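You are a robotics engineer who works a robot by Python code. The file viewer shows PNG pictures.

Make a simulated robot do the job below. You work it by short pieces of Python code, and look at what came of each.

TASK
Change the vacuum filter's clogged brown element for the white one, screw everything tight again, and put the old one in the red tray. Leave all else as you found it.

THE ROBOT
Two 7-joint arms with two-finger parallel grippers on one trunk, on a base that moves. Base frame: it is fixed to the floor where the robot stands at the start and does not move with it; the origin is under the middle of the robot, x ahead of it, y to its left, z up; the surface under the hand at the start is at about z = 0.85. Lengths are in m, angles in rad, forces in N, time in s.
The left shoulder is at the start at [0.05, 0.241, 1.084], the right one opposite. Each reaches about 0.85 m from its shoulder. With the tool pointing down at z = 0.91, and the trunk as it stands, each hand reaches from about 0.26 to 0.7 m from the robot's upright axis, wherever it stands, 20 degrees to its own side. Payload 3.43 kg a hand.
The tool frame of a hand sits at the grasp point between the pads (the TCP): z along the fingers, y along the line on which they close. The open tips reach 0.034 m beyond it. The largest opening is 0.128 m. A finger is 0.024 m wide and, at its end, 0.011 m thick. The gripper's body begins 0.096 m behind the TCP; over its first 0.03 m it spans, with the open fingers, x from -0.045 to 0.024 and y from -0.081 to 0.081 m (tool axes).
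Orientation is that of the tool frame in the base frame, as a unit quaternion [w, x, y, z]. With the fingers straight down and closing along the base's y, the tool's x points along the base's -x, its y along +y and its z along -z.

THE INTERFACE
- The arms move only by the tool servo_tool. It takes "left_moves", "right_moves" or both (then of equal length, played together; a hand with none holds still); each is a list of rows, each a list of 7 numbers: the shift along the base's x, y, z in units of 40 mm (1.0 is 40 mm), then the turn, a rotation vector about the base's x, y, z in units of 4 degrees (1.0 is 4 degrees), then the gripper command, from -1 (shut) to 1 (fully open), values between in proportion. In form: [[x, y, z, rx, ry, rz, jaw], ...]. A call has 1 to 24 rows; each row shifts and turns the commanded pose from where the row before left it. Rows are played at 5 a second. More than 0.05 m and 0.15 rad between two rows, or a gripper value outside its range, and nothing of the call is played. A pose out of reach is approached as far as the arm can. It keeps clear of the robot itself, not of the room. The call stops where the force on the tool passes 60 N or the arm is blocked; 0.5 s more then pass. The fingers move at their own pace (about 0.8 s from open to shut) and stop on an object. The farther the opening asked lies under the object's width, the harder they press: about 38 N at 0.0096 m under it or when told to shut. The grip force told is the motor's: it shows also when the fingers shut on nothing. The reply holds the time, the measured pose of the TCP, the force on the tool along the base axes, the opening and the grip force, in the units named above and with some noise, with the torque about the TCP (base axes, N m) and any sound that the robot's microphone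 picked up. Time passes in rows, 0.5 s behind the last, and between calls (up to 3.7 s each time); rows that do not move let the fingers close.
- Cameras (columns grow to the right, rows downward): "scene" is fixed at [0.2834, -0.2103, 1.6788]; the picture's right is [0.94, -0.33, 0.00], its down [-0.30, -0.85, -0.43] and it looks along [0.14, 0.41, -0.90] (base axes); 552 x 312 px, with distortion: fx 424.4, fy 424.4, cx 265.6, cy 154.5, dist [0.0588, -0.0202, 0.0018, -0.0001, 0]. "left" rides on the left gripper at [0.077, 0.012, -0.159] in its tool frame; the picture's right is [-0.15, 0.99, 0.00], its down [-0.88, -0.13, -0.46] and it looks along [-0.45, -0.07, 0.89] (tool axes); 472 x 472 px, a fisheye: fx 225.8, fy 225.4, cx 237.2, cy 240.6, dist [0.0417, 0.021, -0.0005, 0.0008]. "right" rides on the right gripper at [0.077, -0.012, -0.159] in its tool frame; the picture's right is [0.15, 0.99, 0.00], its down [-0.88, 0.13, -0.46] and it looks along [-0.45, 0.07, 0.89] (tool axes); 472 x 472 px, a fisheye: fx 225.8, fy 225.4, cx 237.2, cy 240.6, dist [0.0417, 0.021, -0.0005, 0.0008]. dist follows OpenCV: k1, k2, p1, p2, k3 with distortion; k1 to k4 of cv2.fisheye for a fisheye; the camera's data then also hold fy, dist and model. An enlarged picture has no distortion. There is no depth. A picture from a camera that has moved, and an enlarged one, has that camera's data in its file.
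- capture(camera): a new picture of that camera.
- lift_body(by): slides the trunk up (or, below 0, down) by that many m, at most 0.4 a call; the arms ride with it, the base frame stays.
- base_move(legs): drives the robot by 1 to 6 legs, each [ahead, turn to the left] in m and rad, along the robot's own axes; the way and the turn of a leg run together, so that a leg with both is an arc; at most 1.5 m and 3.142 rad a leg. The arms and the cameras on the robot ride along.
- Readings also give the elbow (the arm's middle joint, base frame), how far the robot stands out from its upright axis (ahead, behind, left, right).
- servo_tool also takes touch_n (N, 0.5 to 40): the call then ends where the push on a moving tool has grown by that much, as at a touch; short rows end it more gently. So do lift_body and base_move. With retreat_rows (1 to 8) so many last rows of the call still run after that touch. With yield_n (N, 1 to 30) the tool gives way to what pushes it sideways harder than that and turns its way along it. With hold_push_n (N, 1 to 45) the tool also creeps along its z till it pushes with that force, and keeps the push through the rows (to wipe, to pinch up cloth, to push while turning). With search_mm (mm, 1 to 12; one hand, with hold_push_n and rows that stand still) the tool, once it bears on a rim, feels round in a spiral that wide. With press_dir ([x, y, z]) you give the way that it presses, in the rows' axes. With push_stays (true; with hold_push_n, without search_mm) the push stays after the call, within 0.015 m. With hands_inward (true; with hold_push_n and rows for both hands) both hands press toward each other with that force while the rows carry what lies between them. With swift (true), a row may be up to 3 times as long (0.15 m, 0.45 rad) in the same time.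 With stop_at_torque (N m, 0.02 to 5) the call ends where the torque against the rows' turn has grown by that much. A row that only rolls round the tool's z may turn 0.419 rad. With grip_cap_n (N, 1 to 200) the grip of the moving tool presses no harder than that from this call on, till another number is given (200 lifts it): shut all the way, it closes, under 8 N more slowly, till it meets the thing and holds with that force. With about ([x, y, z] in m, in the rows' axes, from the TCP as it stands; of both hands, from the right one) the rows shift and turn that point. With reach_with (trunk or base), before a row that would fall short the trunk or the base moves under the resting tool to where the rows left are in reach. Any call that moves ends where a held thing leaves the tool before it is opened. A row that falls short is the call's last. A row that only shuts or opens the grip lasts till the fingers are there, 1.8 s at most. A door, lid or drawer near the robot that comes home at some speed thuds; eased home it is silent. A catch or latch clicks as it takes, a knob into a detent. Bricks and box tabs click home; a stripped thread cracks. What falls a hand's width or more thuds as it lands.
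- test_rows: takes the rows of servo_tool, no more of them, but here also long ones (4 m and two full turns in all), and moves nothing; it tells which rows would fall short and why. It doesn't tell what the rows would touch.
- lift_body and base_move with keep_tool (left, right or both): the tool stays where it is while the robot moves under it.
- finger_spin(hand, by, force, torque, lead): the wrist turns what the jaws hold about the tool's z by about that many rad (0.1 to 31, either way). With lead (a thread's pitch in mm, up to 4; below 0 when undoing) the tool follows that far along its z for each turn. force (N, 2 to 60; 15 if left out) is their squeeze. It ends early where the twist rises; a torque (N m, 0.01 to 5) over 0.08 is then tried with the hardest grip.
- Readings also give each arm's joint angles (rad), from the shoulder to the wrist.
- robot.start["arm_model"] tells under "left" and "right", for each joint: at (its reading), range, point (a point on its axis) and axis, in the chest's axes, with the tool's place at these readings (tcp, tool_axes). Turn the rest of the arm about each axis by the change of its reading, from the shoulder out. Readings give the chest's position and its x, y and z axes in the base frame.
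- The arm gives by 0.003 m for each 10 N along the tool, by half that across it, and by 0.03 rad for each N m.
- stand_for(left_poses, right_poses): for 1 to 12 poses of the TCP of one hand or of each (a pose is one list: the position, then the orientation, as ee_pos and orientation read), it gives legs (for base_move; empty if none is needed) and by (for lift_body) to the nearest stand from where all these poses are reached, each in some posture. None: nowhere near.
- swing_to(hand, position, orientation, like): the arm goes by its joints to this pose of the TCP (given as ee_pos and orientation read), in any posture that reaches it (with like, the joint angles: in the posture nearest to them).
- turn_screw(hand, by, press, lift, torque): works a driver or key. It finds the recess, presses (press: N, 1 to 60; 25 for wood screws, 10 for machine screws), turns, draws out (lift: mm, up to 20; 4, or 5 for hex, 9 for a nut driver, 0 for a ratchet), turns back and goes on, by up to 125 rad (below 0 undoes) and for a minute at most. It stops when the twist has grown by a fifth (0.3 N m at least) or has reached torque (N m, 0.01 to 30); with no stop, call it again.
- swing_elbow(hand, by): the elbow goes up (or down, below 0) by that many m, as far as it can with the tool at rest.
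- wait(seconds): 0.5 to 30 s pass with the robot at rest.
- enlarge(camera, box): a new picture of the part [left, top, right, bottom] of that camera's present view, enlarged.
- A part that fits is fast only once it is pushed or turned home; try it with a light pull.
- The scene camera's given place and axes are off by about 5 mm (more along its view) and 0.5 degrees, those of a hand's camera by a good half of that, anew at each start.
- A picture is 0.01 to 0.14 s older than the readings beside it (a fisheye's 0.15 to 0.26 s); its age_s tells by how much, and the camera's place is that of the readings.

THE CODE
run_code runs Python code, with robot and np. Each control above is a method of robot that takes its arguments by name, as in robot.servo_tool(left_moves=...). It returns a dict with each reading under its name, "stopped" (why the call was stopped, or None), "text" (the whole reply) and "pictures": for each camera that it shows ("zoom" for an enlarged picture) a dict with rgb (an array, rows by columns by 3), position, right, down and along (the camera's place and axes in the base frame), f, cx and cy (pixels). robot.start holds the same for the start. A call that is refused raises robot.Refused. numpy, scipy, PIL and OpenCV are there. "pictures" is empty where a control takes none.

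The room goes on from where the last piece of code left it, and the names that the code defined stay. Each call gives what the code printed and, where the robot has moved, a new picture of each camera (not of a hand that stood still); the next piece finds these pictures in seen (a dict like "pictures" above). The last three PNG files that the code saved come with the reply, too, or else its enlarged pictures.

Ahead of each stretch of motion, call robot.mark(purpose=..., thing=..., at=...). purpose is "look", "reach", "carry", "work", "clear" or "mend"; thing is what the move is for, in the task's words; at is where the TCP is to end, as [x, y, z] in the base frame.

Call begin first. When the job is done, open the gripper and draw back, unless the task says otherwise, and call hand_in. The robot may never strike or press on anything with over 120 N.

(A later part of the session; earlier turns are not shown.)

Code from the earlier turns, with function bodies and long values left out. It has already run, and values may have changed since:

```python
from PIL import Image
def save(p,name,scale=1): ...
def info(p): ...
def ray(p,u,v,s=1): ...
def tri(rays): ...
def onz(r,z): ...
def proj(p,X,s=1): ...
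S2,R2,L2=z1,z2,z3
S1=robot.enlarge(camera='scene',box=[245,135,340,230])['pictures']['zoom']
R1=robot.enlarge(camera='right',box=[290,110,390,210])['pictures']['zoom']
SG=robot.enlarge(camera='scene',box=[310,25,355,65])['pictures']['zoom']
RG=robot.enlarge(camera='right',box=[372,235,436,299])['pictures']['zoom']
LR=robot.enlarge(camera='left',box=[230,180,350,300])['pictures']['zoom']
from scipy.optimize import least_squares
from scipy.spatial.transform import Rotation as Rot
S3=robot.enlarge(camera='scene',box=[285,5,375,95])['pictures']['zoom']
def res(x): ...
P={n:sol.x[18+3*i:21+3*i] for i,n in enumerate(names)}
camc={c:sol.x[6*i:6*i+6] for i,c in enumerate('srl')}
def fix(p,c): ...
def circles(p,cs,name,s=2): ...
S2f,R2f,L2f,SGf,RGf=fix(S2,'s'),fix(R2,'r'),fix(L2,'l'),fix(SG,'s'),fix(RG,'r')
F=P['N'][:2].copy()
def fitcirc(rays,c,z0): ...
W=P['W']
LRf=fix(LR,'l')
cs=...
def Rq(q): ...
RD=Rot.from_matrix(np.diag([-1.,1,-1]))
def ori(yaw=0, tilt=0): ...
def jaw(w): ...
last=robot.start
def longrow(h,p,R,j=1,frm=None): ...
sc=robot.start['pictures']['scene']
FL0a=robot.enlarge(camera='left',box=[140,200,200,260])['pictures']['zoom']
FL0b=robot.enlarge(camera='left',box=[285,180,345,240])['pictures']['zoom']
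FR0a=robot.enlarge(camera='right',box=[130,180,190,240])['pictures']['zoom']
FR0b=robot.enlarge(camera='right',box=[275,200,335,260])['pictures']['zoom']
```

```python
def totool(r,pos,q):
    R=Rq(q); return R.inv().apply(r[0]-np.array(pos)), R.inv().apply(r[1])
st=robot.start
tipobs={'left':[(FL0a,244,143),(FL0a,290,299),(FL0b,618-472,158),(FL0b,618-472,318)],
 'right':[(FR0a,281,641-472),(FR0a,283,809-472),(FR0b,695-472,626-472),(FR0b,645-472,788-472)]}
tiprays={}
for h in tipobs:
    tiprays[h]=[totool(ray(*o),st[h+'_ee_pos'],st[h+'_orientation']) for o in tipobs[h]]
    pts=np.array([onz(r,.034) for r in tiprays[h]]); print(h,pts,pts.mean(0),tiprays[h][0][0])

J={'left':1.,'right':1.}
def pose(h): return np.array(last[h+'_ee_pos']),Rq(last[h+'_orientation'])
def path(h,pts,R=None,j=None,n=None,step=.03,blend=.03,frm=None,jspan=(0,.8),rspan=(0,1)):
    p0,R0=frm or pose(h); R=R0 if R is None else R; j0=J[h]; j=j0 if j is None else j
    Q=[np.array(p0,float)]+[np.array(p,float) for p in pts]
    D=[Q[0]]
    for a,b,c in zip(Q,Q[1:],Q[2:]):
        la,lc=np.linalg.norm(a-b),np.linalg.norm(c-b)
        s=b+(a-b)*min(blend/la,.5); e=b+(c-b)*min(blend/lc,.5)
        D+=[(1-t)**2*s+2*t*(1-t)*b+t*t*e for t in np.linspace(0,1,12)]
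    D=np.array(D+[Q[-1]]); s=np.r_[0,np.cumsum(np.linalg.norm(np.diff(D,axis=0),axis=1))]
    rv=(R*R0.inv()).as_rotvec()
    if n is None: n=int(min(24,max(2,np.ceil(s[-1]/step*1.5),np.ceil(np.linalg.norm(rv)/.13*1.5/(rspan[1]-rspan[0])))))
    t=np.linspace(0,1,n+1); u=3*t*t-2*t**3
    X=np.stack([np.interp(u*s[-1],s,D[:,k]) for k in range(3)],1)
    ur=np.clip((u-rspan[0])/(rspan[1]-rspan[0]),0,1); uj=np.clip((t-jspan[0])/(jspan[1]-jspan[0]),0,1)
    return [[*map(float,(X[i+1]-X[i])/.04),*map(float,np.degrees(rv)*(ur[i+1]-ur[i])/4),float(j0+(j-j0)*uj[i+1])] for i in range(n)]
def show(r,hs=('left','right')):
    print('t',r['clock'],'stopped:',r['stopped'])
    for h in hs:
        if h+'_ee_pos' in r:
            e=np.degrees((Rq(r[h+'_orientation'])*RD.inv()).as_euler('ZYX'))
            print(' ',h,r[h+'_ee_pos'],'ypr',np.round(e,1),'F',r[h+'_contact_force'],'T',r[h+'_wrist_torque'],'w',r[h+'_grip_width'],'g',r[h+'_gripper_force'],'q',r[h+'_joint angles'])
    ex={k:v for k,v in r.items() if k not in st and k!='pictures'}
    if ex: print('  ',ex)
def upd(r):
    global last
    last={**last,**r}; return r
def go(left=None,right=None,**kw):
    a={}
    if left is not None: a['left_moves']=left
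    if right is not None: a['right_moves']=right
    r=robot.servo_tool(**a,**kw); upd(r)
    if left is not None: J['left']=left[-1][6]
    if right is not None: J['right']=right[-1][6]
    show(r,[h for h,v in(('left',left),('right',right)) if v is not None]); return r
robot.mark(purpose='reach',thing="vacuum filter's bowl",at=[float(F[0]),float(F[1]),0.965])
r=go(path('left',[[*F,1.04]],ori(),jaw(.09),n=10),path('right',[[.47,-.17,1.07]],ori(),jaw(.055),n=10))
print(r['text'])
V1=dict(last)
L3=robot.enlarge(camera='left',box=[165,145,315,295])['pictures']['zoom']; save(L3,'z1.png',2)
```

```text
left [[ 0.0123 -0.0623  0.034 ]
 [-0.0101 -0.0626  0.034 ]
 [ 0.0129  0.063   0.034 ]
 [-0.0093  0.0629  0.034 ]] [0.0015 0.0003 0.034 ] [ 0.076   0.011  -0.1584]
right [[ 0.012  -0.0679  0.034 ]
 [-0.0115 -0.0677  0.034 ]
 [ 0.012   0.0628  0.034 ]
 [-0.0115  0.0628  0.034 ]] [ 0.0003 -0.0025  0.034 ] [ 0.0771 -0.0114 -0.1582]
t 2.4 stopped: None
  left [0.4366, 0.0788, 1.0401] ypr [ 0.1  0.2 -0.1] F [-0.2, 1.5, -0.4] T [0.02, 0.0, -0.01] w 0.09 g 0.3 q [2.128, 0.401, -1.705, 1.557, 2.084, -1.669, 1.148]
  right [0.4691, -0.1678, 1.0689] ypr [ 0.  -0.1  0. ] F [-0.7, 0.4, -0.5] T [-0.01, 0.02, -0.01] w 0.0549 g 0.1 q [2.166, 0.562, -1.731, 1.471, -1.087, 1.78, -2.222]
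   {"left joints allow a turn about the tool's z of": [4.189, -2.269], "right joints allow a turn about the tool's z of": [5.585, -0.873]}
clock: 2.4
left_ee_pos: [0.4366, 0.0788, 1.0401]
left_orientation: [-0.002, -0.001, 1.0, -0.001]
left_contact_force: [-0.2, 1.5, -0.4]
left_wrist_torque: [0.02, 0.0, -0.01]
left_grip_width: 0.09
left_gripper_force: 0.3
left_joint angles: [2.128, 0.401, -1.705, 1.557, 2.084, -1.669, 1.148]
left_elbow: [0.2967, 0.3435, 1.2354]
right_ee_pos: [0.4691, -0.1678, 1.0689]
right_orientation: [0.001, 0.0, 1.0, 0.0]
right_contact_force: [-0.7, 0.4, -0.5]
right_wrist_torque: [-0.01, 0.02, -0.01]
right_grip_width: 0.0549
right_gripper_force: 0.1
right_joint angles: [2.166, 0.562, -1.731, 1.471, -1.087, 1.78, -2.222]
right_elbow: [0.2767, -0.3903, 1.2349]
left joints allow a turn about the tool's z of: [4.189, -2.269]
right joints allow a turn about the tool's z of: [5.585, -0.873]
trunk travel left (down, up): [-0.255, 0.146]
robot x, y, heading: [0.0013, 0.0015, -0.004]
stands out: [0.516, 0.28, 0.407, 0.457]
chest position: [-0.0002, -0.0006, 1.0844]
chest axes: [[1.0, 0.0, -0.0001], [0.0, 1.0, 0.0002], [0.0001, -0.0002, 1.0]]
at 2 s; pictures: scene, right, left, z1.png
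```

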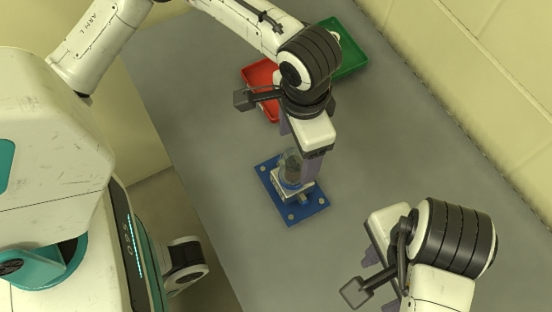

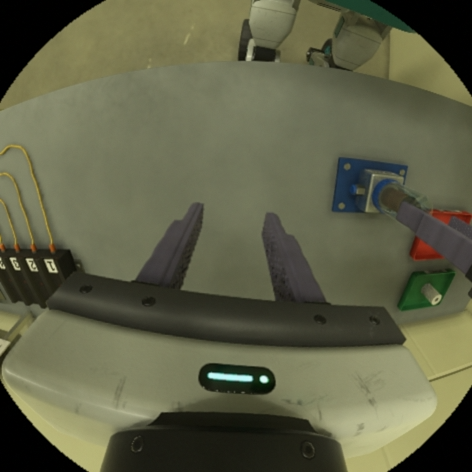

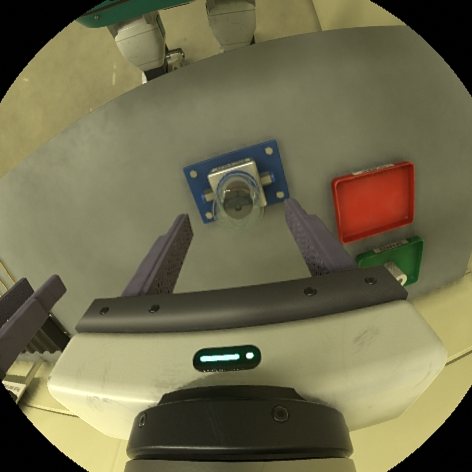

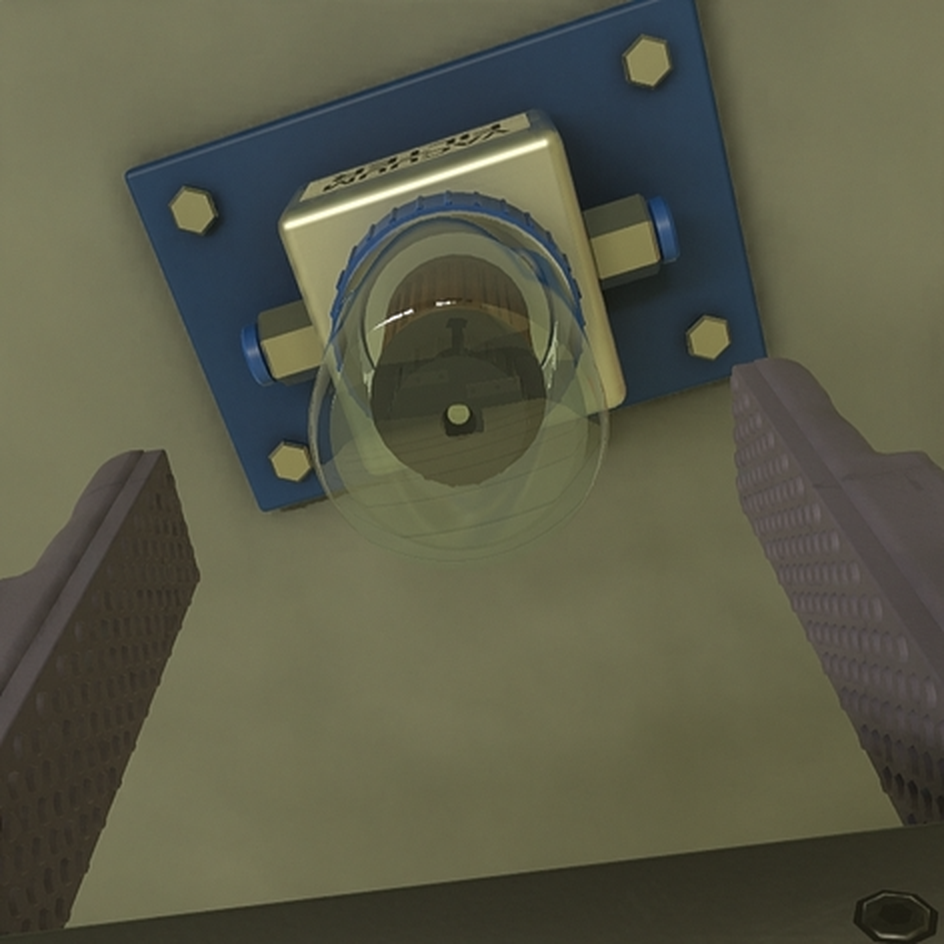

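```python
R3=robot.enlarge(camera='right',box=[325,140,435,250])['pictures']['zoom']; save(R3,'z1.png',2)
S4=robot.enlarge(camera='scene',box=[255,110,345,200])['pictures']['zoom']; save(S4,'z2.png',2)
R4=robot.enlarge(camera='right',box=[180,170,290,280])['pictures']['zoom']; save(R4,'z3.png',2)
for nm,p,V,h in[('L2',L2,st,'left'),('L3',L3,V1,'left'),('R2',R2,st,'right'),('R3',R3,V1,'right')]:
    print(nm,totool((np.array(p['position']),np.array(p['along'])),V[h+'_ee_pos'],V[h+'_orientation']))
```

```text
L2 (array([ 0.076 ,  0.011 , -0.1584]), array([-0.4515, -0.0672,  0.8897]))
L3 (array([ 0.0755,  0.0131, -0.1589]), array([-0.4528, -0.0688,  0.889 ]))
R2 (array([ 0.0771, -0.0114, -0.1582]), array([-0.4512,  0.0697,  0.8897]))
R3 (array([ 0.0778, -0.0125, -0.1599]), array([-0.4502,  0.0676,  0.8904]))
at 2 s; pictures: z1.png, z2.png, z3.png
```

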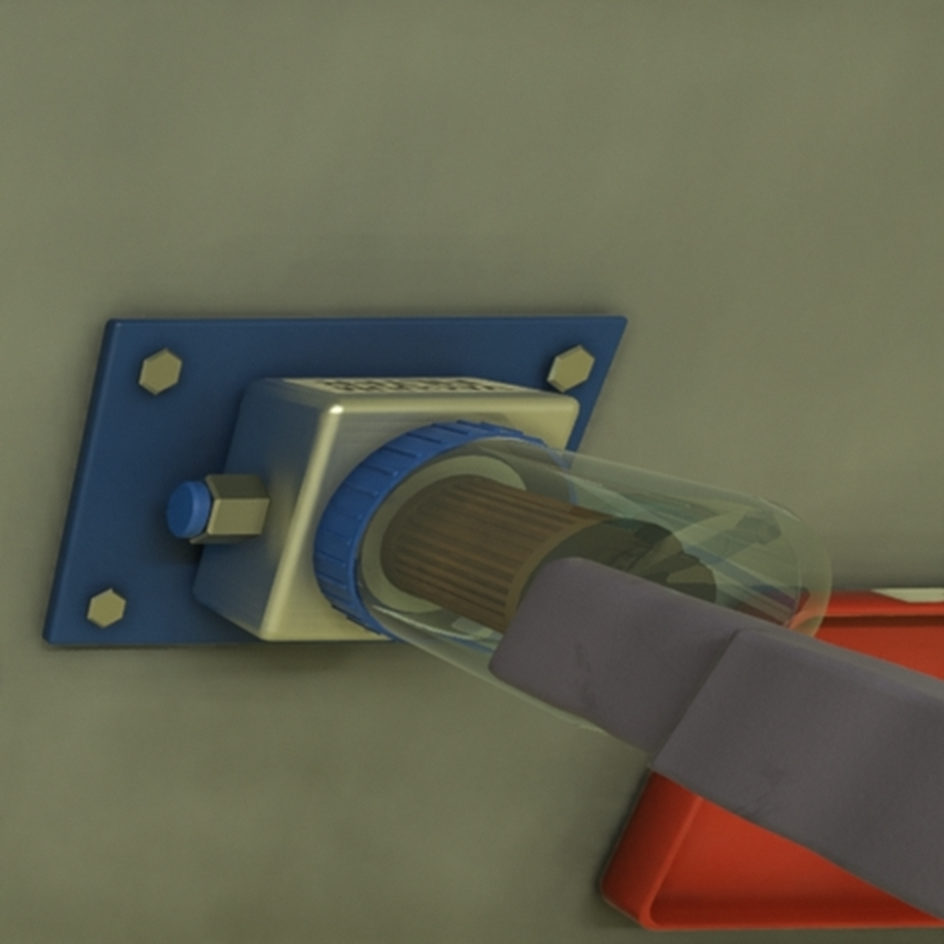

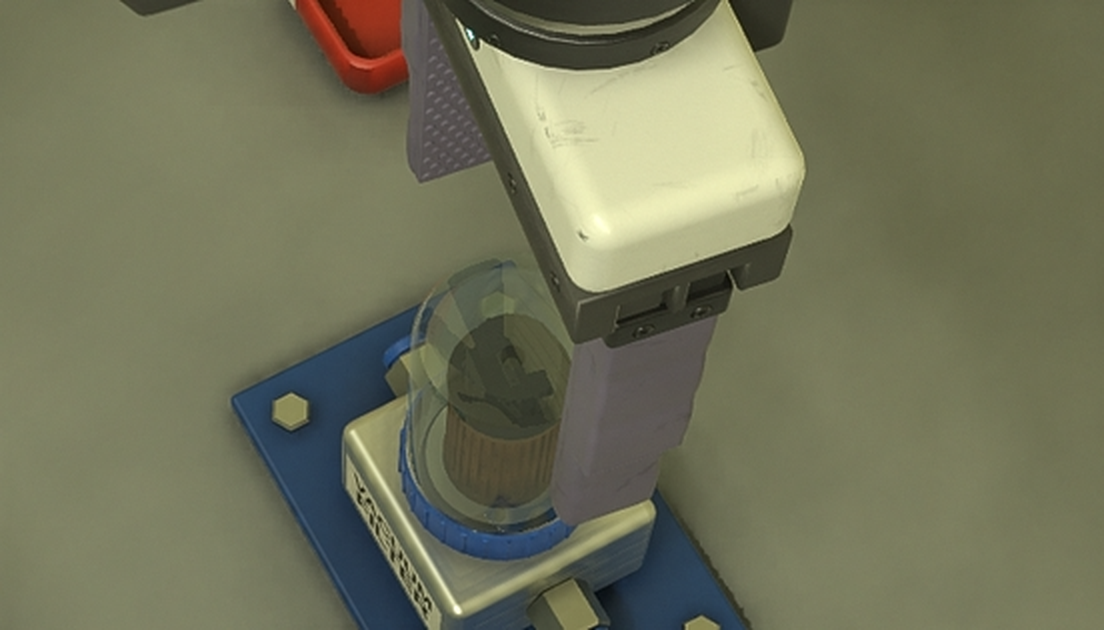

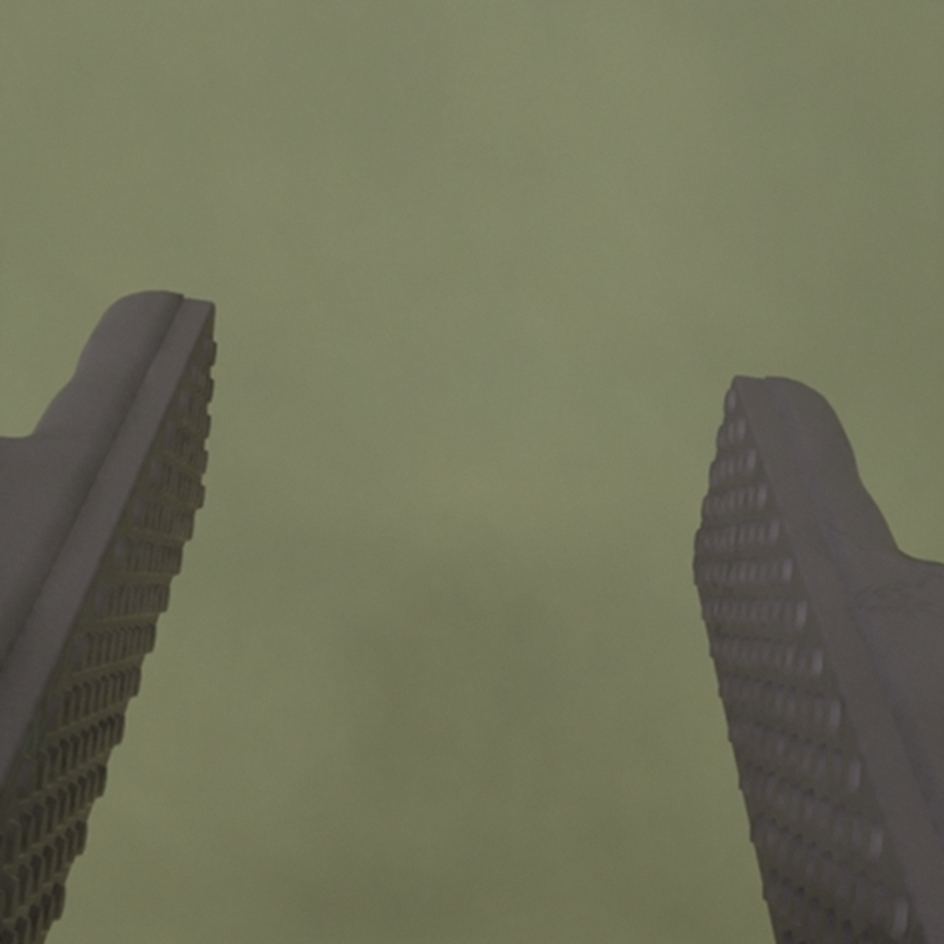

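```python
def camR(p): return Rot.from_matrix(np.stack([p['right'],p['down'],p['along']],1))
def mountR(s):
    al=np.array([-.4514,-s*.0680,.8897]); al/=np.linalg.norm(al); ri=np.cross([0,0,1],al); ri/=np.linalg.norm(ri); ri*=np.sign(ri[1])
    return Rot.from_matrix(np.stack([ri,np.cross(al,ri),al],1))
MP={'left':np.array([.0768,.012,-.1589]),'right':np.array([.0768,-.012,-.1589])}; MR={'left':mountR(1),'right':mountR(-1)}
def toolfrom(p,h):
    R=camR(p)*MR[h].inv(); return np.array(p['position'])-R.apply(MP[h]),R
def pose(h): return toolfrom(robot.capture(camera=h)['pictures'][h],h)
for p,h in[(L2,'left'),(L3,'left'),(R2,'right'),(R3,'right')]:
    a,R=toolfrom(p,h); print(h,a,np.degrees((R*RD.inv()).as_rotvec()))
O=[('A','s',S2,195,283,2),('A','r',R2,610,243,2),('A','l',L2,680,293,2),
('B','s',S1,405,407,1.5),('B','r',R1,102,302,1.5),('B','l',L2,213,440,2),
('C','s',S1,557,326,1.5),('C','r',R1,74,514,1.5),('D','s',S2,520,117,2),('D','l',L2,797,567,2),
('N','s',S2,546,196,2),('N','r',R2,581,571,2),('PA','s',S2,102,264,2),('PA','r',R2,703,153,2),('PA','l',L2,720,211,2),
('W','s',SG,554,188,2),('W','r',RG,524,529,2),
('G1','r',RG,347,251,2),('G1','l',LR,445,713,2),('G1','s',S3,350,333,1.5),
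('G2','r',RG,664,249,2),('G2','l',LR,706,648,2),('G2','s',SG,52,317,2),
('G3','r',RG,311,227,2),('G3','l',LR,438,688,2),('G3','s',S3,348,351,1.5),
('G4','r',RG,618,223,2),('G4','l',LR,693,625,2),('G4','s',SG,47,366,2),
('A','l',L3,647,61,2),('B','l',L3,191.5,210,2),('C','l',L3,290,462,2),('D','l',L3,708,339,2),
('A','r',R3,573,368,2),('B','r',R3,162,371,2),('C','r',R3,107,609,2)]
# fingertip corners: hand, picture, u, v, scale, sign x, sign y, opening
TO=[('l',FL0a,244,143,1,1,-1,.128),('l',FL0a,290,299,1,-1,-1,.128),('l',FL0b,146,158,1,1,1,.128),('l',FL0b,146,318,1,-1,1,.128),
('r',FR0a,281,169,1,1,-1,.128),('r',FR0a,283,337,1,-1,-1,.128),('r',FR0b,223,154,1,1,1,.128),('r',FR0b,173,316,1,-1,1,.128),
('l',L3,163,450,2,1,-1,.09),('l',L3,199,577,2,-1,-1,.09),('l',L3,733,366,2,1,1,.09),('l',L3,738,488,2,-1,1,.09),
('r',R4,214,303,2,1,-1,.055),('r',R4,735,376,2,1,1,.055)]
HN={'l':'left','r':'right'}
def fixw(p,c):
    q=dict(p); Rc=camR(p); M=(Rc*Rot.from_rotvec(c[3:])).as_matrix()
    q['position']=np.array(p['position'])+Rc.apply(c[:3]); q['right'],q['down'],q['along']=M.T
    return q
def fix(p,c): return fixw(p,camc[c])
AX=['N']
def BA():
    global camc,P,F
    names=sorted(set(o[0] for o in O))
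    x0=np.concatenate([np.zeros(18),[.0115,0,.034]]+[P[n] if n in P else tri([ray(*o[2:]) for o in O if o[0]==n])[0] for n in names])
    def res(x):
        cam={c:x[6*i:6*i+6] for i,c in enumerate('srl')}
        Q={n:x[21+3*i:24+3*i] for i,n in enumerate(names)}; r=[]; cache={}
        def fx(p,c):
            if id(p) not in cache: cache[id(p)]=fixw(p,cam[c])
            return cache[id(p)]
        for n,c,p,u,v,s in O:
            o,d=ray(fx(p,c),u,v,s); w=Q[n]-o; r+=list((w/np.linalg.norm(w)-d)/(.0003 if c=='s' else .0006))
        for c,p,u,v,s,sx,sy,op in TO:
            a,R=toolfrom(p,HN[c]); X=a+R.apply([sx*x[18],sy*(op/2+x[19]),x[20]])
            o,d=ray(fx(p,c),u,v,s); w=X-o; r+=list((w/np.linalg.norm(w)-d)/.0015)
        for c,(sp,sr) in dict(s=(.005,.007),r=(.0025,.004),l=(.0025,.004)).items(): r+=list(cam[c][:3]/sp)+list(cam[c][3:]/sr)
        r+=[x[19]/.0005,(x[20]-.034)/.0007]
        zs=np.array([Q[n][2] for n in 'ABCD']); r+=list((zs-zs.mean())/0.0001)
        r+=list((Q['A']+Q['C']-Q['B']-Q['D'])/0.0002)
        for n in AX: r+=list(((Q['A']+Q['C']+Q['B']+Q['D'])/4-Q[n])[:2]/0.0003)
        r+=[(Q['G1'][2]-Q['G2'][2])/.0002,(Q['G3'][2]-Q['G4'][2])/.0002]
        return np.array(r)
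    sol=least_squares(res,x0,x_scale=.001); sd=np.sqrt(np.diag(np.linalg.inv(sol.jac.T@sol.jac)))
    print('cost',sol.cost,len(sol.fun)); print(sol.x[:18].reshape(3,6),sol.x[18:21])
    P={n:sol.x[21+3*i:24+3*i] for i,n in enumerate(names)}
    for i,n in enumerate(names):
        if n[0]!='G': print(n,P[n],sd[21+3*i:24+3*i])
    camc={c:sol.x[6*i:6*i+6] for i,c in enumerate('srl')}
    F=sum(P[n] for n in 'ABCD')[:2]/4; print('F',F)
    e=np.linalg.norm(sol.fun[:3*(len(O)+len(TO))].reshape(-1,3),axis=1); print(np.round(e,1))
BA()
cs=[([*F,.896],.0286,'red'),([*F,.980],.0264,'cyan'),([*F,.972],.0127,'lime'),([*F,.956],.0167,'magenta')]
circles(fix(L3,'l'),cs,'z1.png');circles(fix(R3,'r'),cs,'z2.png')
```

```text
left [0.3676 0.2434 1.1105] [0.0052 0.0012 0.2094]
left [0.4381 0.0798 1.0402] [-0.2669  0.1569  0.3116]
right [ 0.4979 -0.1021  1.1347] [ 0.0599  0.019  -0.1237]
right [ 0.4679 -0.1684  1.0697] [ 0.0701 -0.0251 -0.1827]
cost 165.09146221562654 181
[[-0.0004 -0.0057 -0.0077 -0.0066 -0.0029  0.0056]
 [ 0.0066 -0.001   0.0024 -0.0048 -0.016   0.0003]
 [-0.0001  0.0016 -0.0057 -0.0053 -0.0015  0.0001]] [0.0114 0.0009 0.0344]
A [0.3945 0.1338 0.8568] [0.0005 0.0004 0.0011]
B [0.4126 0.0144 0.857 ] [0.0005 0.0003 0.0011]
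C [0.4844 0.0255 0.857 ] [0.0005 0.0003 0.0011]
D [0.4662 0.145  0.8569] [0.0005 0.0004 0.0012]
N [0.439  0.0797 0.9759] [0.0005 0.0004 0.0012]
PA [0.3793 0.1469 0.8487] [0.0006 0.0004 0.0012]
W [0.6586 0.3825 0.894 ] [0.0013 0.0018 0.0023]
F [0.4394 0.0797]
[0.6 3.7 4.8 0.9 3.7 1.6 1.  1.  1.5 3.9 0.3 0.7 2.  2.5 4.  0.3 0.4 0.4
 1.6 1.3 1.5 1.5 1.  1.3 1.  0.3 2.6 1.  0.5 1.5 5.1 4.8 3.  1.7 4.3 3.1
 1.7 2.  1.7 1.1 1.4 2.2 1.3 2.  0.3 1.6 1.2 6.3 1.3 1.1]
at 2 s; pictures: z1.png, z2.png
```

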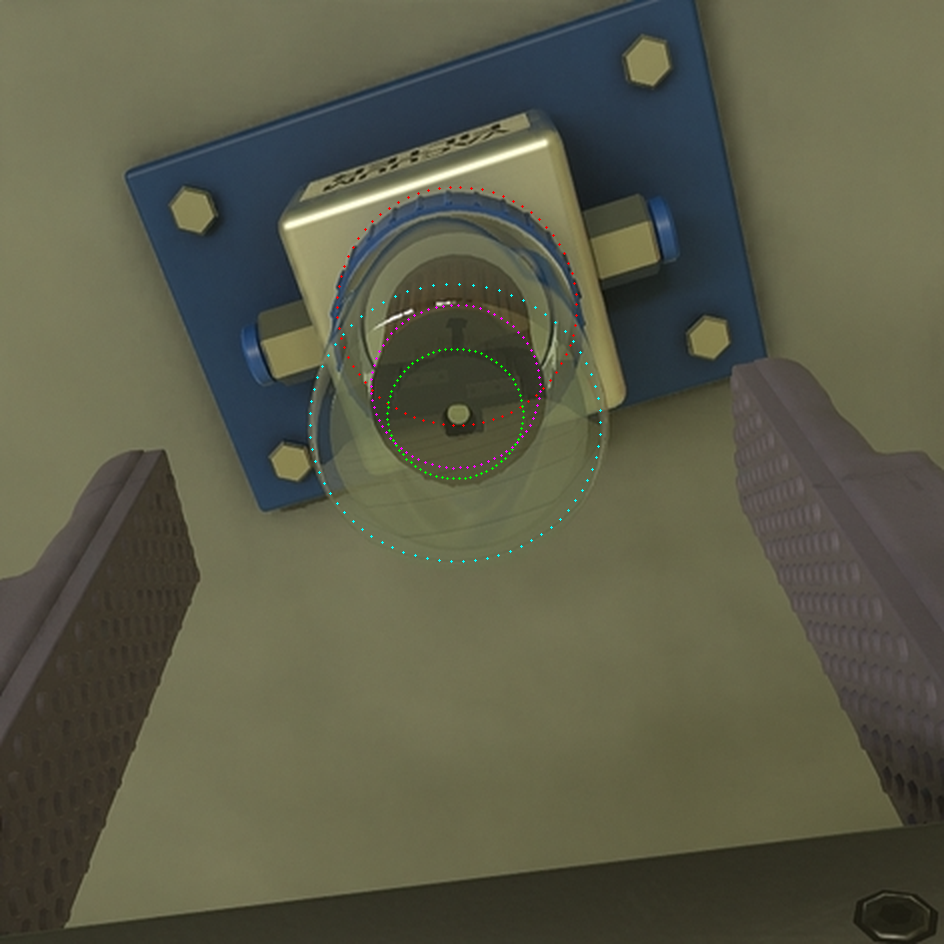

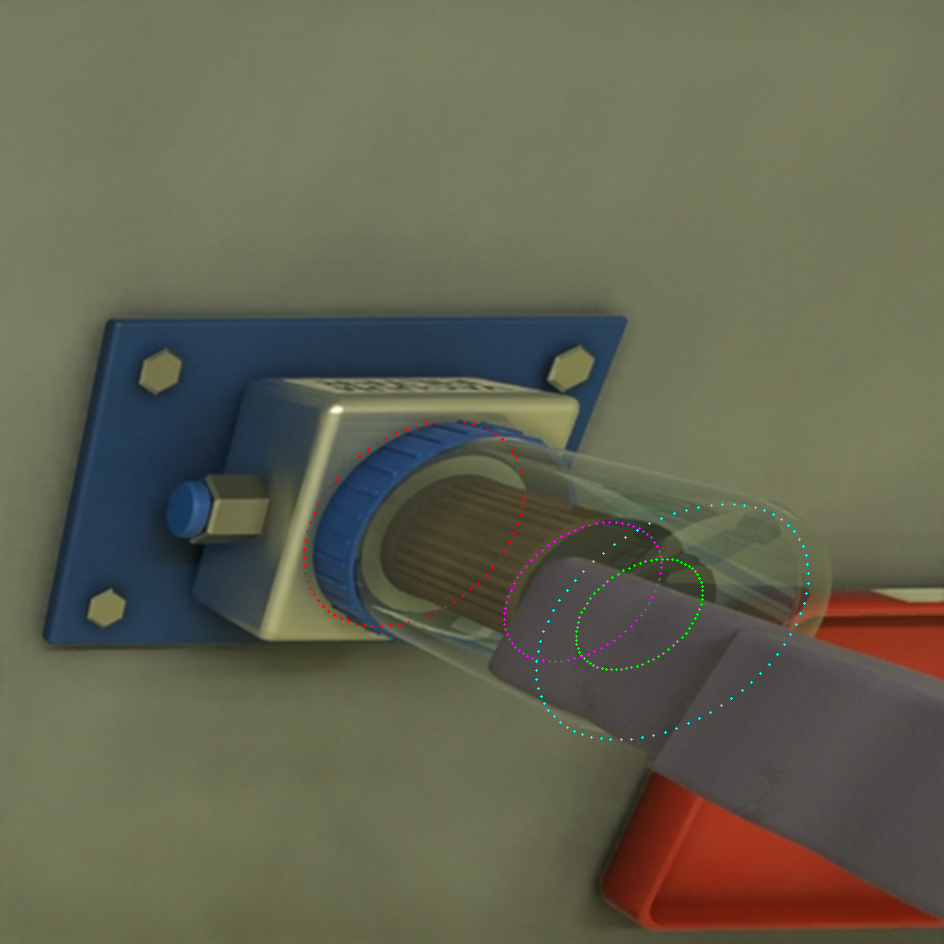

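```python
def vkey(p): return tuple(np.round(p['position'],4))
VE={}
def shifted(p,e):
    q=dict(p); R=Rot.from_rotvec(e[3:]); q['position']=np.array(p['position'])+e[:3]
    for k in('right','down','along'): q[k]=R.apply(p[k])
    return q
def fix(p,c): return fixw(shifted(p,VE.get(vkey(p),np.zeros(6))),camc[c])
def BA():
    global camc,P,F,VE
    names=sorted(set(o[0] for o in O)); views=sorted(set(vkey(o[2]) for o in O if o[1]!='s')); nv=21+3*len(names)
    x0=np.concatenate([np.zeros(18),[.0115,0,.034]]+[P[n] if n in P else tri([ray(*o[2:]) for o in O if o[0]==n])[0] for n in names]+[np.zeros(6*len(views))])
    def res(x):
        cam={c:x[6*i:6*i+6] for i,c in enumerate('srl')}; ve={k:x[nv+6*i:nv+6*i+6] for i,k in enumerate(views)}
        Q={n:x[21+3*i:24+3*i] for i,n in enumerate(names)}; r=[]; c1={};c2={}
        for n,c,p,u,v,s in O:
            if id(p) not in c1: c1[id(p)]=fixw(shifted(p,ve.get(vkey(p),np.zeros(6))),cam[c])
            o,d=ray(c1[id(p)],u,v,s); w=Q[n]-o; r+=list((w/np.linalg.norm(w)-d)/(.0003 if c=='s' else .0006))
        for c,p,u,v,s,sx,sy,op in TO:
            if id(p) not in c2: c2[id(p)]=(fixw(p,cam[c]),*toolfrom(p,HN[c]))
            q,a,R=c2[id(p)]; X=a+R.apply([sx*x[18],sy*(op/2+x[19]),x[20]])
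            o,d=ray(q,u,v,s); w=X-o; r+=list((w/np.linalg.norm(w)-d)/.002)
        for c,(sp,sr) in dict(s=(.005,.007),r=(.0025,.004),l=(.0025,.004)).items(): r+=list(cam[c][:3]/sp)+list(cam[c][3:]/sr)
        for e in ve.values(): r+=list(e[:3]/.0008)+list(e[3:]/.003)
        r+=[x[19]/.0005,(x[20]-.034)/.0007]
        zs=np.array([Q[n][2] for n in 'ABCD']); r+=list((zs-zs.mean())/0.0001)
        r+=list((Q['A']+Q['C']-Q['B']-Q['D'])/0.0002)
        for n in AX: r+=list(((Q['A']+Q['C']+Q['B']+Q['D'])/4-Q[n])[:2]/0.0003)
        r+=[(Q['G1'][2]-Q['G2'][2])/.0002,(Q['G3'][2]-Q['G4'][2])/.0002]
        return np.array(r)
    sol=least_squares(res,x0,x_scale=.001,max_nfev=8); sd=np.sqrt(np.diag(np.linalg.inv(sol.jac.T@sol.jac)))
    print('cost',sol.cost,len(sol.fun)); print(sol.x[:18].reshape(3,6),sol.x[18:21])
    P={n:sol.x[21+3*i:24+3*i] for i,n in enumerate(names)}
    for i,n in enumerate(names):
        if n[0]!='G': print(n,P[n],sd[21+3*i:24+3*i])
    camc={c:sol.x[6*i:6*i+6] for i,c in enumerate('srl')}; VE={k:sol.x[nv+6*i:nv+6*i+6] for i,k in enumerate(views)}
    F=sum(P[n] for n in 'ABCD')[:2]/4; print('F',F)
    e=np.linalg.norm(sol.fun[:3*(len(O)+len(TO))].reshape(-1,3),axis=1); print(np.round(e,1))
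    for k in views: print(np.array(k),VE[k])
BA()
a,R=toolfrom(shifted(L3,VE[vkey(L3)]),'left'); print(a,np.degrees((R*RD.inv()).as_rotvec()), 'tips',a+R.apply([0,0,.034]))
for c,p,u,v,s,sx,sy,op in TO:
    a,R=toolfrom(p,HN[c]); o,d=ray(fixw(p,camc[c]),u,v,s); print(c,op,onz((R.inv().apply(o-a),R.inv().apply(d)),.034))
```

```text
cost 33.18604930953061 205
[[ 0.001  -0.003  -0.0023 -0.0022 -0.0064  0.0045]
 [ 0.0039 -0.0003  0.0039 -0.0008 -0.0018  0.0019]
 [-0.001   0.0025 -0.0039 -0.0012  0.0006  0.0047]] [0.0113 0.0004 0.0341]
A [0.3933 0.1351 0.8591] [0.0009 0.0009 0.002 ]
B [0.4113 0.0165 0.8592] [0.0008 0.0007 0.002 ]
C [0.4824 0.0275 0.8592] [0.0009 0.0007 0.002 ]
D [0.4644 0.1461 0.8592] [0.0009 0.0009 0.002 ]
N [0.4378 0.0813 0.9757] [0.0008 0.0008 0.0017]
PA [0.3781 0.1474 0.8531] [0.0009 0.0009 0.002 ]
W [0.652  0.3779 0.9027] [0.0019 0.0023 0.0028]
F [0.4379 0.0813]
[1.  0.9 1.  0.7 1.  0.4 0.9 0.7 2.2 0.6 0.2 0.2 1.6 1.  1.  0.  0.  0.3
 0.4 0.6 0.5 0.4 0.6 1.  0.5 0.9 1.2 0.4 0.8 0.7 0.2 0.5 1.1 0.3 0.6 0.8
 0.8 0.9 0.9 1.1 0.1 1.  0.5 0.6 0.6 0.5 0.4 4.  1.  0.5]
[0.2908 0.2551 1.2694] [ 0.0003 -0.0004  0.0001 -0.0019 -0.0019 -0.0002]
[0.3617 0.0921 1.1993] [-0.0005  0.0006  0.      0.0032  0.0025  0.0008]
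[ 0.391  -0.1803  1.2286] [ 0.0003  0.0001 -0.0003 -0.0007 -0.0015 -0.0002]
[ 0.4211 -0.1141  1.2936] [-0.0001 -0.0003  0.0001 -0.0017  0.0003 -0.0006]
[0.4372 0.081  1.0401] [-0.0852  0.298   0.3575] tips [0.437  0.0809 1.0061]
l 0.128 [ 0.0113 -0.0641  0.034 ]
l 0.128 [-0.0118 -0.0645  0.034 ]
l 0.128 [0.011  0.0646 0.034 ]
l 0.128 [-0.0118  0.0643  0.034 ]
r 0.128 [ 0.0114 -0.0644  0.034 ]
r 0.128 [-0.0117 -0.0642  0.034 ]
r 0.128 [0.0116 0.0643 0.034 ]
r 0.128 [-0.0115  0.0643  0.034 ]
l 0.09 [ 0.0114 -0.0457  0.034 ]
l 0.09 [-0.0115 -0.0454  0.034 ]
l 0.09 [0.0112 0.0455 0.034 ]
l 0.09 [-0.0094  0.0452  0.034 ]
r 0.055 [ 0.0115 -0.0283  0.034 ]
r 0.055 [0.0116 0.028  0.034 ]
at 2 s; pictures: none, as the robot has not moved
```

```python
TO=[t for i,t in enumerate(TO) if i!=11]
CMD={'left':(np.array([.4372,.0809,1.040]),ori()),'right':(np.array([.469,-.169,1.0695]),ori())}
def plan(h,pts,R=None,j=None,**kw):
    rows=path(h,pts,R,j,frm=CMD[h],**kw); return rows
def adv(h,rows):
    p,R=CMD[h]
    for w in rows:
        p=p+np.array(w[:3])*.04; R=Rot.from_rotvec(np.radians(np.array(w[3:6])*4))*R
    CMD[h]=(p,R)
def mv(left=None,right=None,**kw):
    r=go(left,right,**kw)
    for h,rows in(('left',left),('right',right)):
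        if rows is not None:
            if r['stopped'] is None and 'hold_push_n' not in kw and 'yield_n' not in kw: adv(h,rows)
            else: CMD[h]=(np.array(r[h+'_ee_pos']),Rq(r[h+'_orientation']))
            print('   cmd',h,CMD[h][0])
    return r
def still(j,n=1): return [[0,0,0,0,0,0,j]]*n
r=mv(plan('left',[[*F,.958]],j=jaw(.07),n=6,jspan=(.3,1)))
r=mv(still(-1,3),grip_cap_n=20)
print(r['text'])
L4=robot.enlarge(camera='left',box=[150,150,330,330])['pictures']['zoom']; save(L4,'z1.png',2)
R5=robot.enlarge(camera='right',box=[325,140,435,250])['pictures']['zoom']; save(R5,'z2.png',2)
```

```text
t 4.0 stopped: None
  left [0.4378, 0.0816, 0.9574] ypr [ 0.1  0.1 -0.1] F [0.1, -0.3, 0.0] T [0.0, 0.01, -0.03] w 0.0698 g 0.1 q [2.016, 0.436, -1.785, 1.695, 1.97, -1.508, 1.204]
   {"left joints allow a turn about the tool's z of": [4.189, -2.269]}
   cmd left [0.4379 0.0813 0.958 ]
t 5.8 stopped: None
  left [0.438, 0.0814, 0.9589] ypr [0.1 0.1 0.1] F [1.8, 4.1, 0.8] T [-0.06, 0.03, -0.03] w 0.0539 g 17.8 q [2.018, 0.438, -1.785, 1.696, 1.969, -1.511, 1.204]
   {'left_mean force': [0.37, 2.35, 0.05], 'right_mean force': [0.07, 0.08, -0.07], "left joints allow a turn about the tool's z of": [4.189, -2.269]}
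   cmd left [0.4379 0.0813 0.958 ]
clock: 5.8
left_ee_pos: [0.438, 0.0814, 0.9589]
left_orientation: [-0.001, -0.001, 1.0, 0.001]
left_contact_force: [1.8, 4.1, 0.8]
left_mean force: [0.37, 2.35, 0.05]
left_wrist_torque: [-0.06, 0.03, -0.03]
left_grip_width: 0.0539
left_gripper_force: 17.8
left_joint angles: [2.018, 0.438, -1.785, 1.696, 1.969, -1.511, 1.204]
left_elbow: [0.3122, 0.3562, 1.2032]
right_ee_pos: [0.4696, -0.1678, 1.0684]
right_orientation: [0.0, 0.0, 1.0, -0.001]
right_contact_force: [0.2, -0.6, 0.9]
right_mean force: [0.07, 0.08, -0.07]
right_wrist_torque: [0.02, 0.01, -0.03]
right_grip_width: 0.0549
right_gripper_force: 0.0
right_joint angles: [2.164, 0.562, -1.733, 1.471, -1.087, 1.778, -2.222]
right_elbow: [0.2801, -0.3909, 1.2329]
left joints allow a turn about the tool's z of: [4.189, -2.269]
trunk travel left (down, up): [-0.255, 0.146]
robot x, y, heading: [0.0013, 0.0015, -0.004]
stands out: [0.517, 0.28, 0.418, 0.456]
chest position: [0.0, 0.0001, 1.0835]
chest axes: [[1.0, 0.0, -0.0001], [0.0, 1.0, -0.0005], [0.0001, 0.0005, 1.0]]
at 6 s; pictures: scene, left, z1.png, z2.png
```

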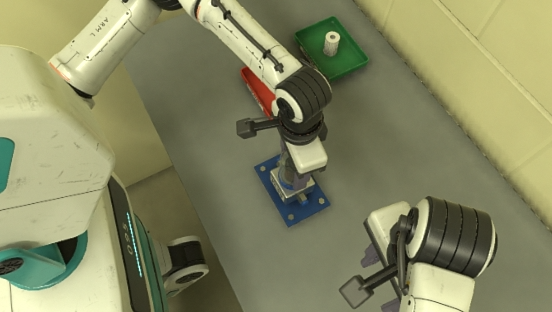

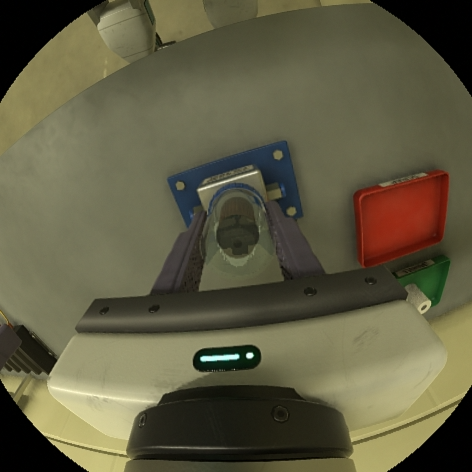

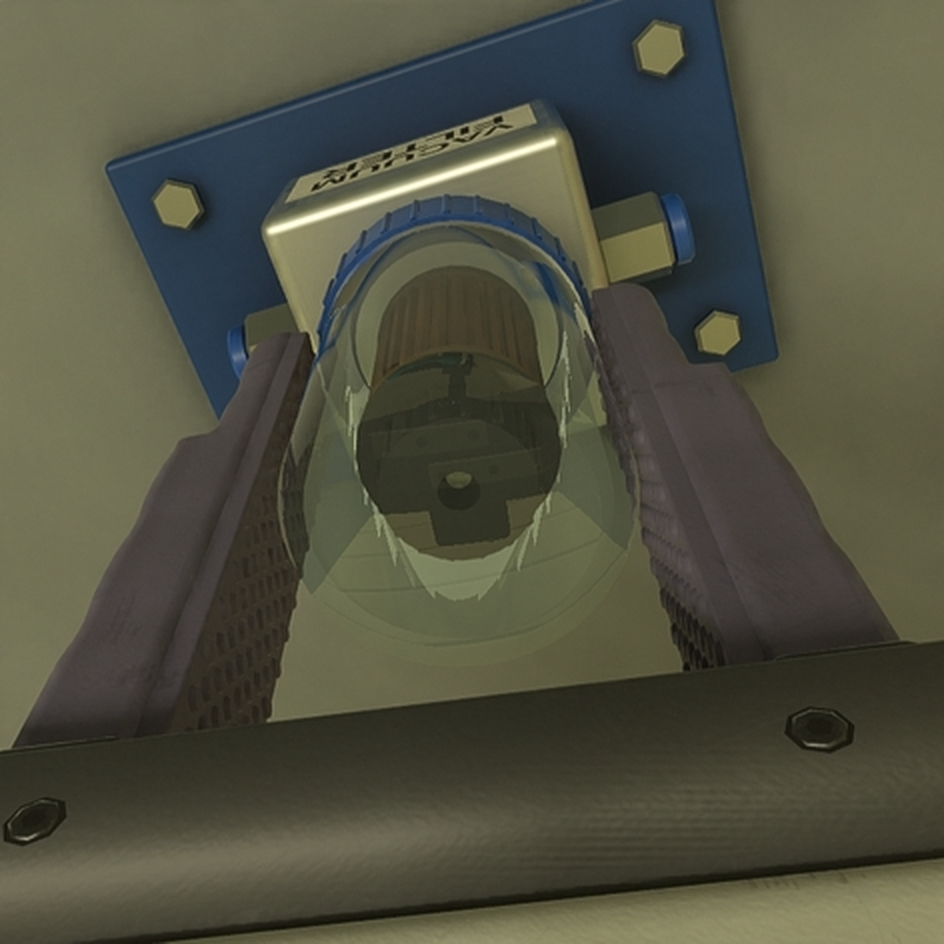

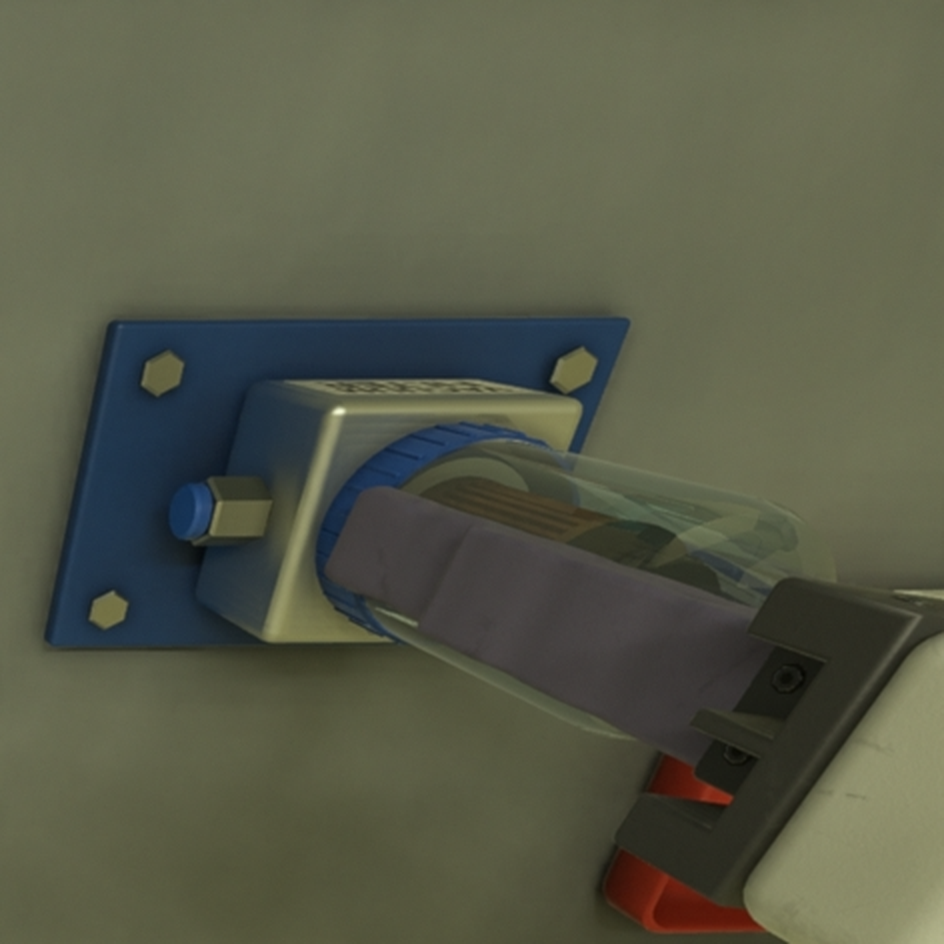

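```python
robot.mark(purpose='work',thing="vacuum filter's bowl (unscrew)",at=[.4379,.0818,.964])
r=mv([[0,.0005/.04,0,0,0,0,-1]],grip_cap_n=200)
r=upd(robot.finger_spin(hand='left',by=-25,force=30,torque=1.5,lead=-2)); print(r['text'])
L5=robot.enlarge(camera='left',box=[150,150,330,330])['pictures']['zoom']; save(L5,'z1.png',2)
R6=robot.enlarge(camera='right',box=[325,140,435,250])['pictures']['zoom']; save(R6,'z2.png',2)
```

```text
t 6.5 stopped: None
  left [0.438, 0.0814, 0.9589] ypr [0.1 0.1 0.1] F [-1.5, 3.1, 0.5] T [-0.03, -0.03, 0.01] w 0.0536 g 37.1 q [2.016, 0.438, -1.785, 1.695, 1.969, -1.511, 1.203]
   {"left joints allow a turn about the tool's z of": [4.189, -2.269]}
   cmd left [0.4379 0.0818 0.958 ]
clock: 54.7
left_ee_pos: [0.4369, 0.0824, 0.9684]
left_orientation: [-0.001, 0.817, -0.577, 0.001]
left_contact_force: [0.2, -0.7, -0.6]
left_wrist_torque: [-0.02, 0.0, -0.02]
left_grip_width: 0.0536
left_gripper_force: 27.5
left_joint angles: [2.243, 0.374, -2.04, 1.688, 2.178, -1.349, 3.007]
left_elbow: [0.2858, 0.3348, 1.2599]
right_ee_pos: [0.4696, -0.1681, 1.0684]
right_orientation: [0.0, 0.0, 1.0, -0.001]
right_contact_force: [0.1, 0.8, 0.3]
right_wrist_torque: [0.02, -0.02, 0.01]
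right_grip_width: 0.0549
right_gripper_force: 0.1
right_joint angles: [2.168, 0.56, -1.731, 1.468, -1.086, 1.782, -2.224]
right_elbow: [0.2764, -0.3882, 1.2333]
trunk travel left (down, up): [-0.254, 0.147]
robot x, y, heading: [0.0013, 0.0015, -0.004]
stands out: [0.516, 0.28, 0.405, 0.456]
chest position: [-0.0007, 0.0001, 1.0827]
chest axes: [[1.0, 0.0, -0.0001], [0.0, 1.0, 0.0], [0.0001, 0.0, 1.0]]
fingers rolled: -20.769
strokes: 8
stopped: it has come off its thread and is still held
at 55 s; pictures: scene, left, z1.png, z2.png
```

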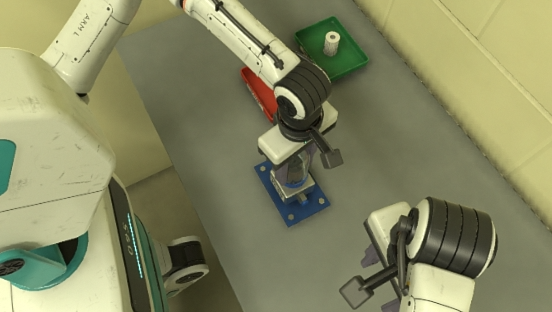

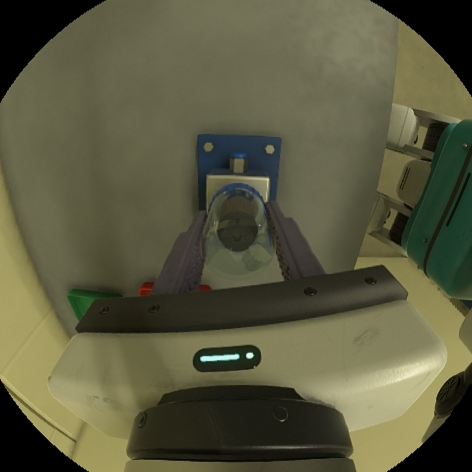

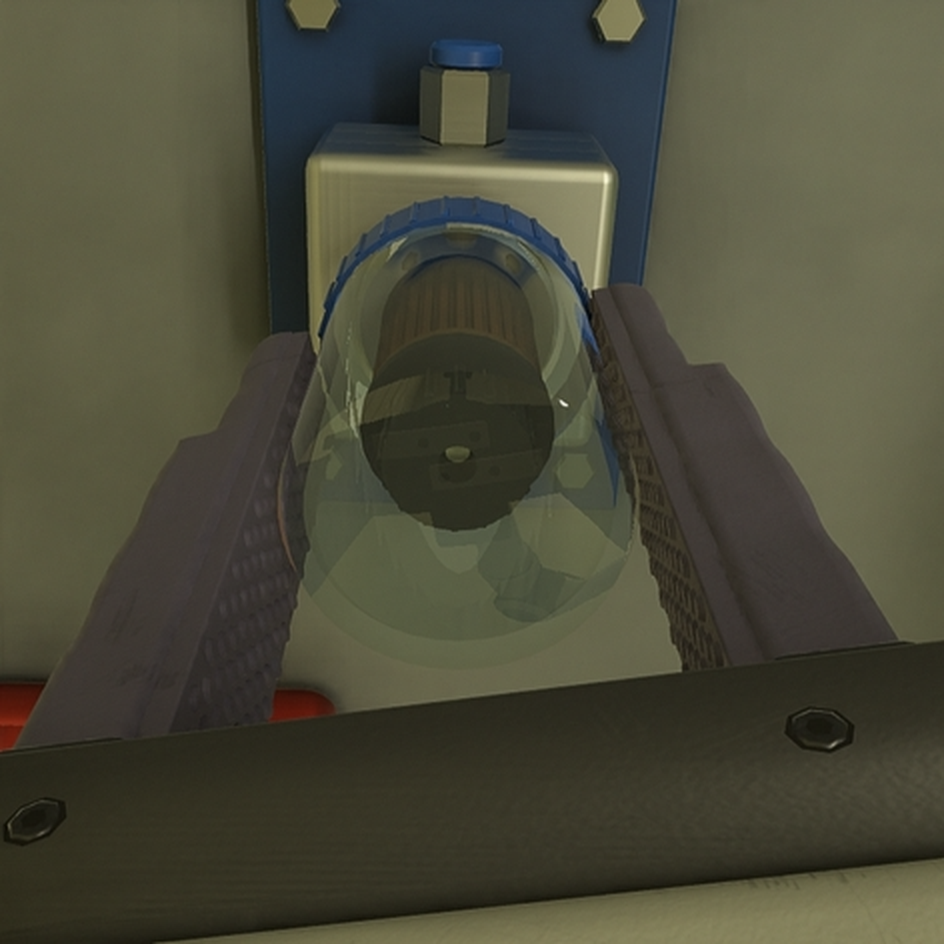

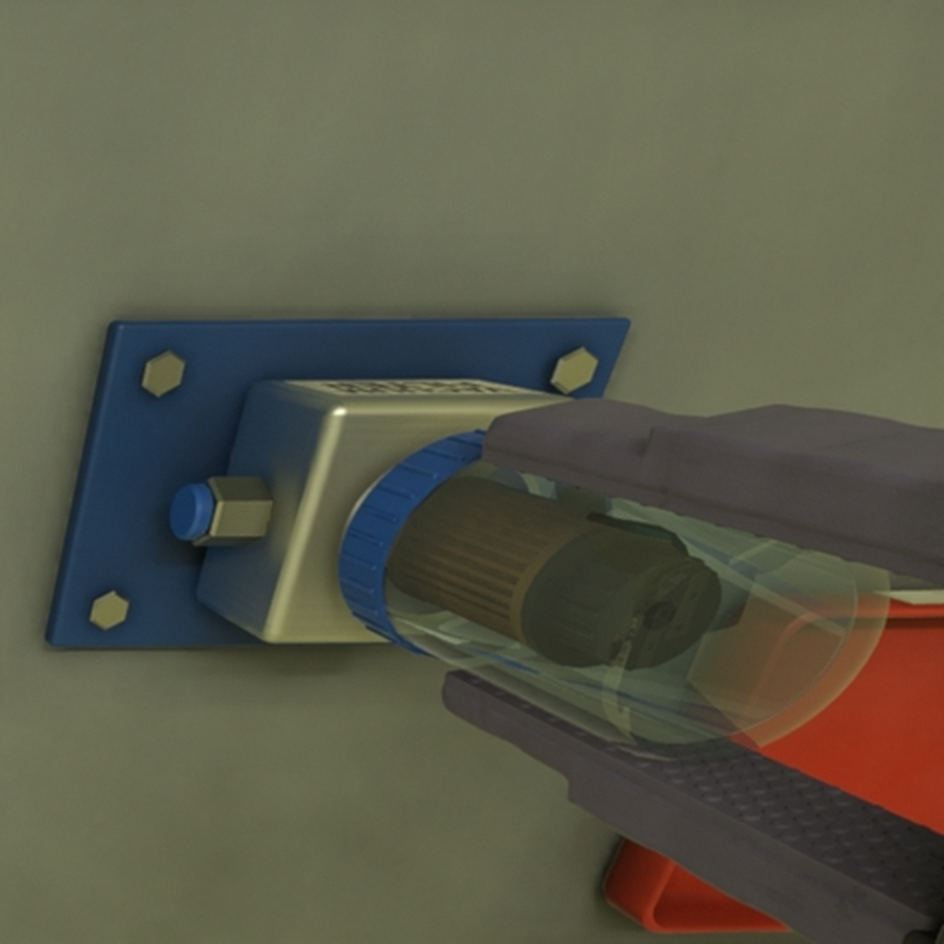

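```python
L5b=robot.enlarge(camera='left',box=[180,120,300,240])['pictures']['zoom']; save(L5b,'z1.png',2)
BOWL_OFF=(np.array(last['left_ee_pos']),Rq(last['left_orientation']))
a,R=toolfrom(L5,'left'); print(a, np.degrees((R*RD.inv()).as_euler('ZYX')))
CMD['left']=(np.array([.4375,.0820,.9682]),ori(109.5))
robot.mark(purpose='carry',thing="vacuum filter's bowl (set aside)",at=[.35,.30,.907])
rows=plan('left',[[.4377,.0819,1.065],[.35,.30,1.065],[.35,.30,.915]],ori(0),-1,n=24,blend=.018,rspan=(0.0,.9))
# round off the far corner more widely
rows=plan('left',[[.4377,.0819,1.066],[.39,.20,1.06],[.35,.30,.985],[.35,.30,.915]],ori(0),-1,n=24,blend=.022,rspan=(0.0,.9))
print(np.abs(np.array(rows)).max(0), robot.test_rows(left_moves=rows)['text'])
r=mv(rows,grip_cap_n=30)
if r['stopped'] is None:
    r=mv([[0,0,-.002/.04,0,0,0,-1]]*7,touch_n=3)
R7=robot.enlarge(camera='right',box=[345,160,425,240])['pictures']['zoom']; save(R7,'z2.png',2)
S5=robot.enlarge(camera='scene',box=[268,143,322,200])['pictures']['zoom']; save(S5,'z3.png',2)
```

```text
[0.4377 0.0821 0.9679] [109.622    0.1086  -0.1289]
[0.2401 0.5947 0.5067 0.     0.     1.8966 1.    ] every row is in reach
t 59.7 stopped: None
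  left [0.3511, 0.2994, 0.9154] ypr [0.2 0.  0. ] F [-0.9, 0.0, -1.1] T [0.01, -0.01, 0.0] w 0.0536 g 27.7 q [2.073, 1.243, -1.885, 2.197, 1.792, -1.614, 0.939]
   {"left joints allow a turn about the tool's z of": [3.84, -2.094]}
   cmd left [0.35  0.3   0.915]
t 61.7 stopped: stopped in row 7 (left hand): the force on the tool changed by as much as was asked; the commanded pose now lies on the row's line, as far along as the tool got
  left [0.3486, 0.301, 0.9063] ypr [0.2 0.  0. ] F [0.3, -0.1, 0.3] T [0.01, -0.02, 0.02] w 0.0536 g 28.1 q [2.051, 1.251, -1.89, 2.21, 1.768, -1.595, 0.939]
   {"left joints allow a turn about the tool's z of": [3.84, -2.094], 'stopped in row 7 (left hand)': "the force on the tool changed by as much as was asked; the commanded pose now lies on the row's line, as far along as the tool got"}
   cmd left [0.3486 0.301  0.9063]
at 62 s; pictures: scene, left, z1.png, z2.png, z3.png
```

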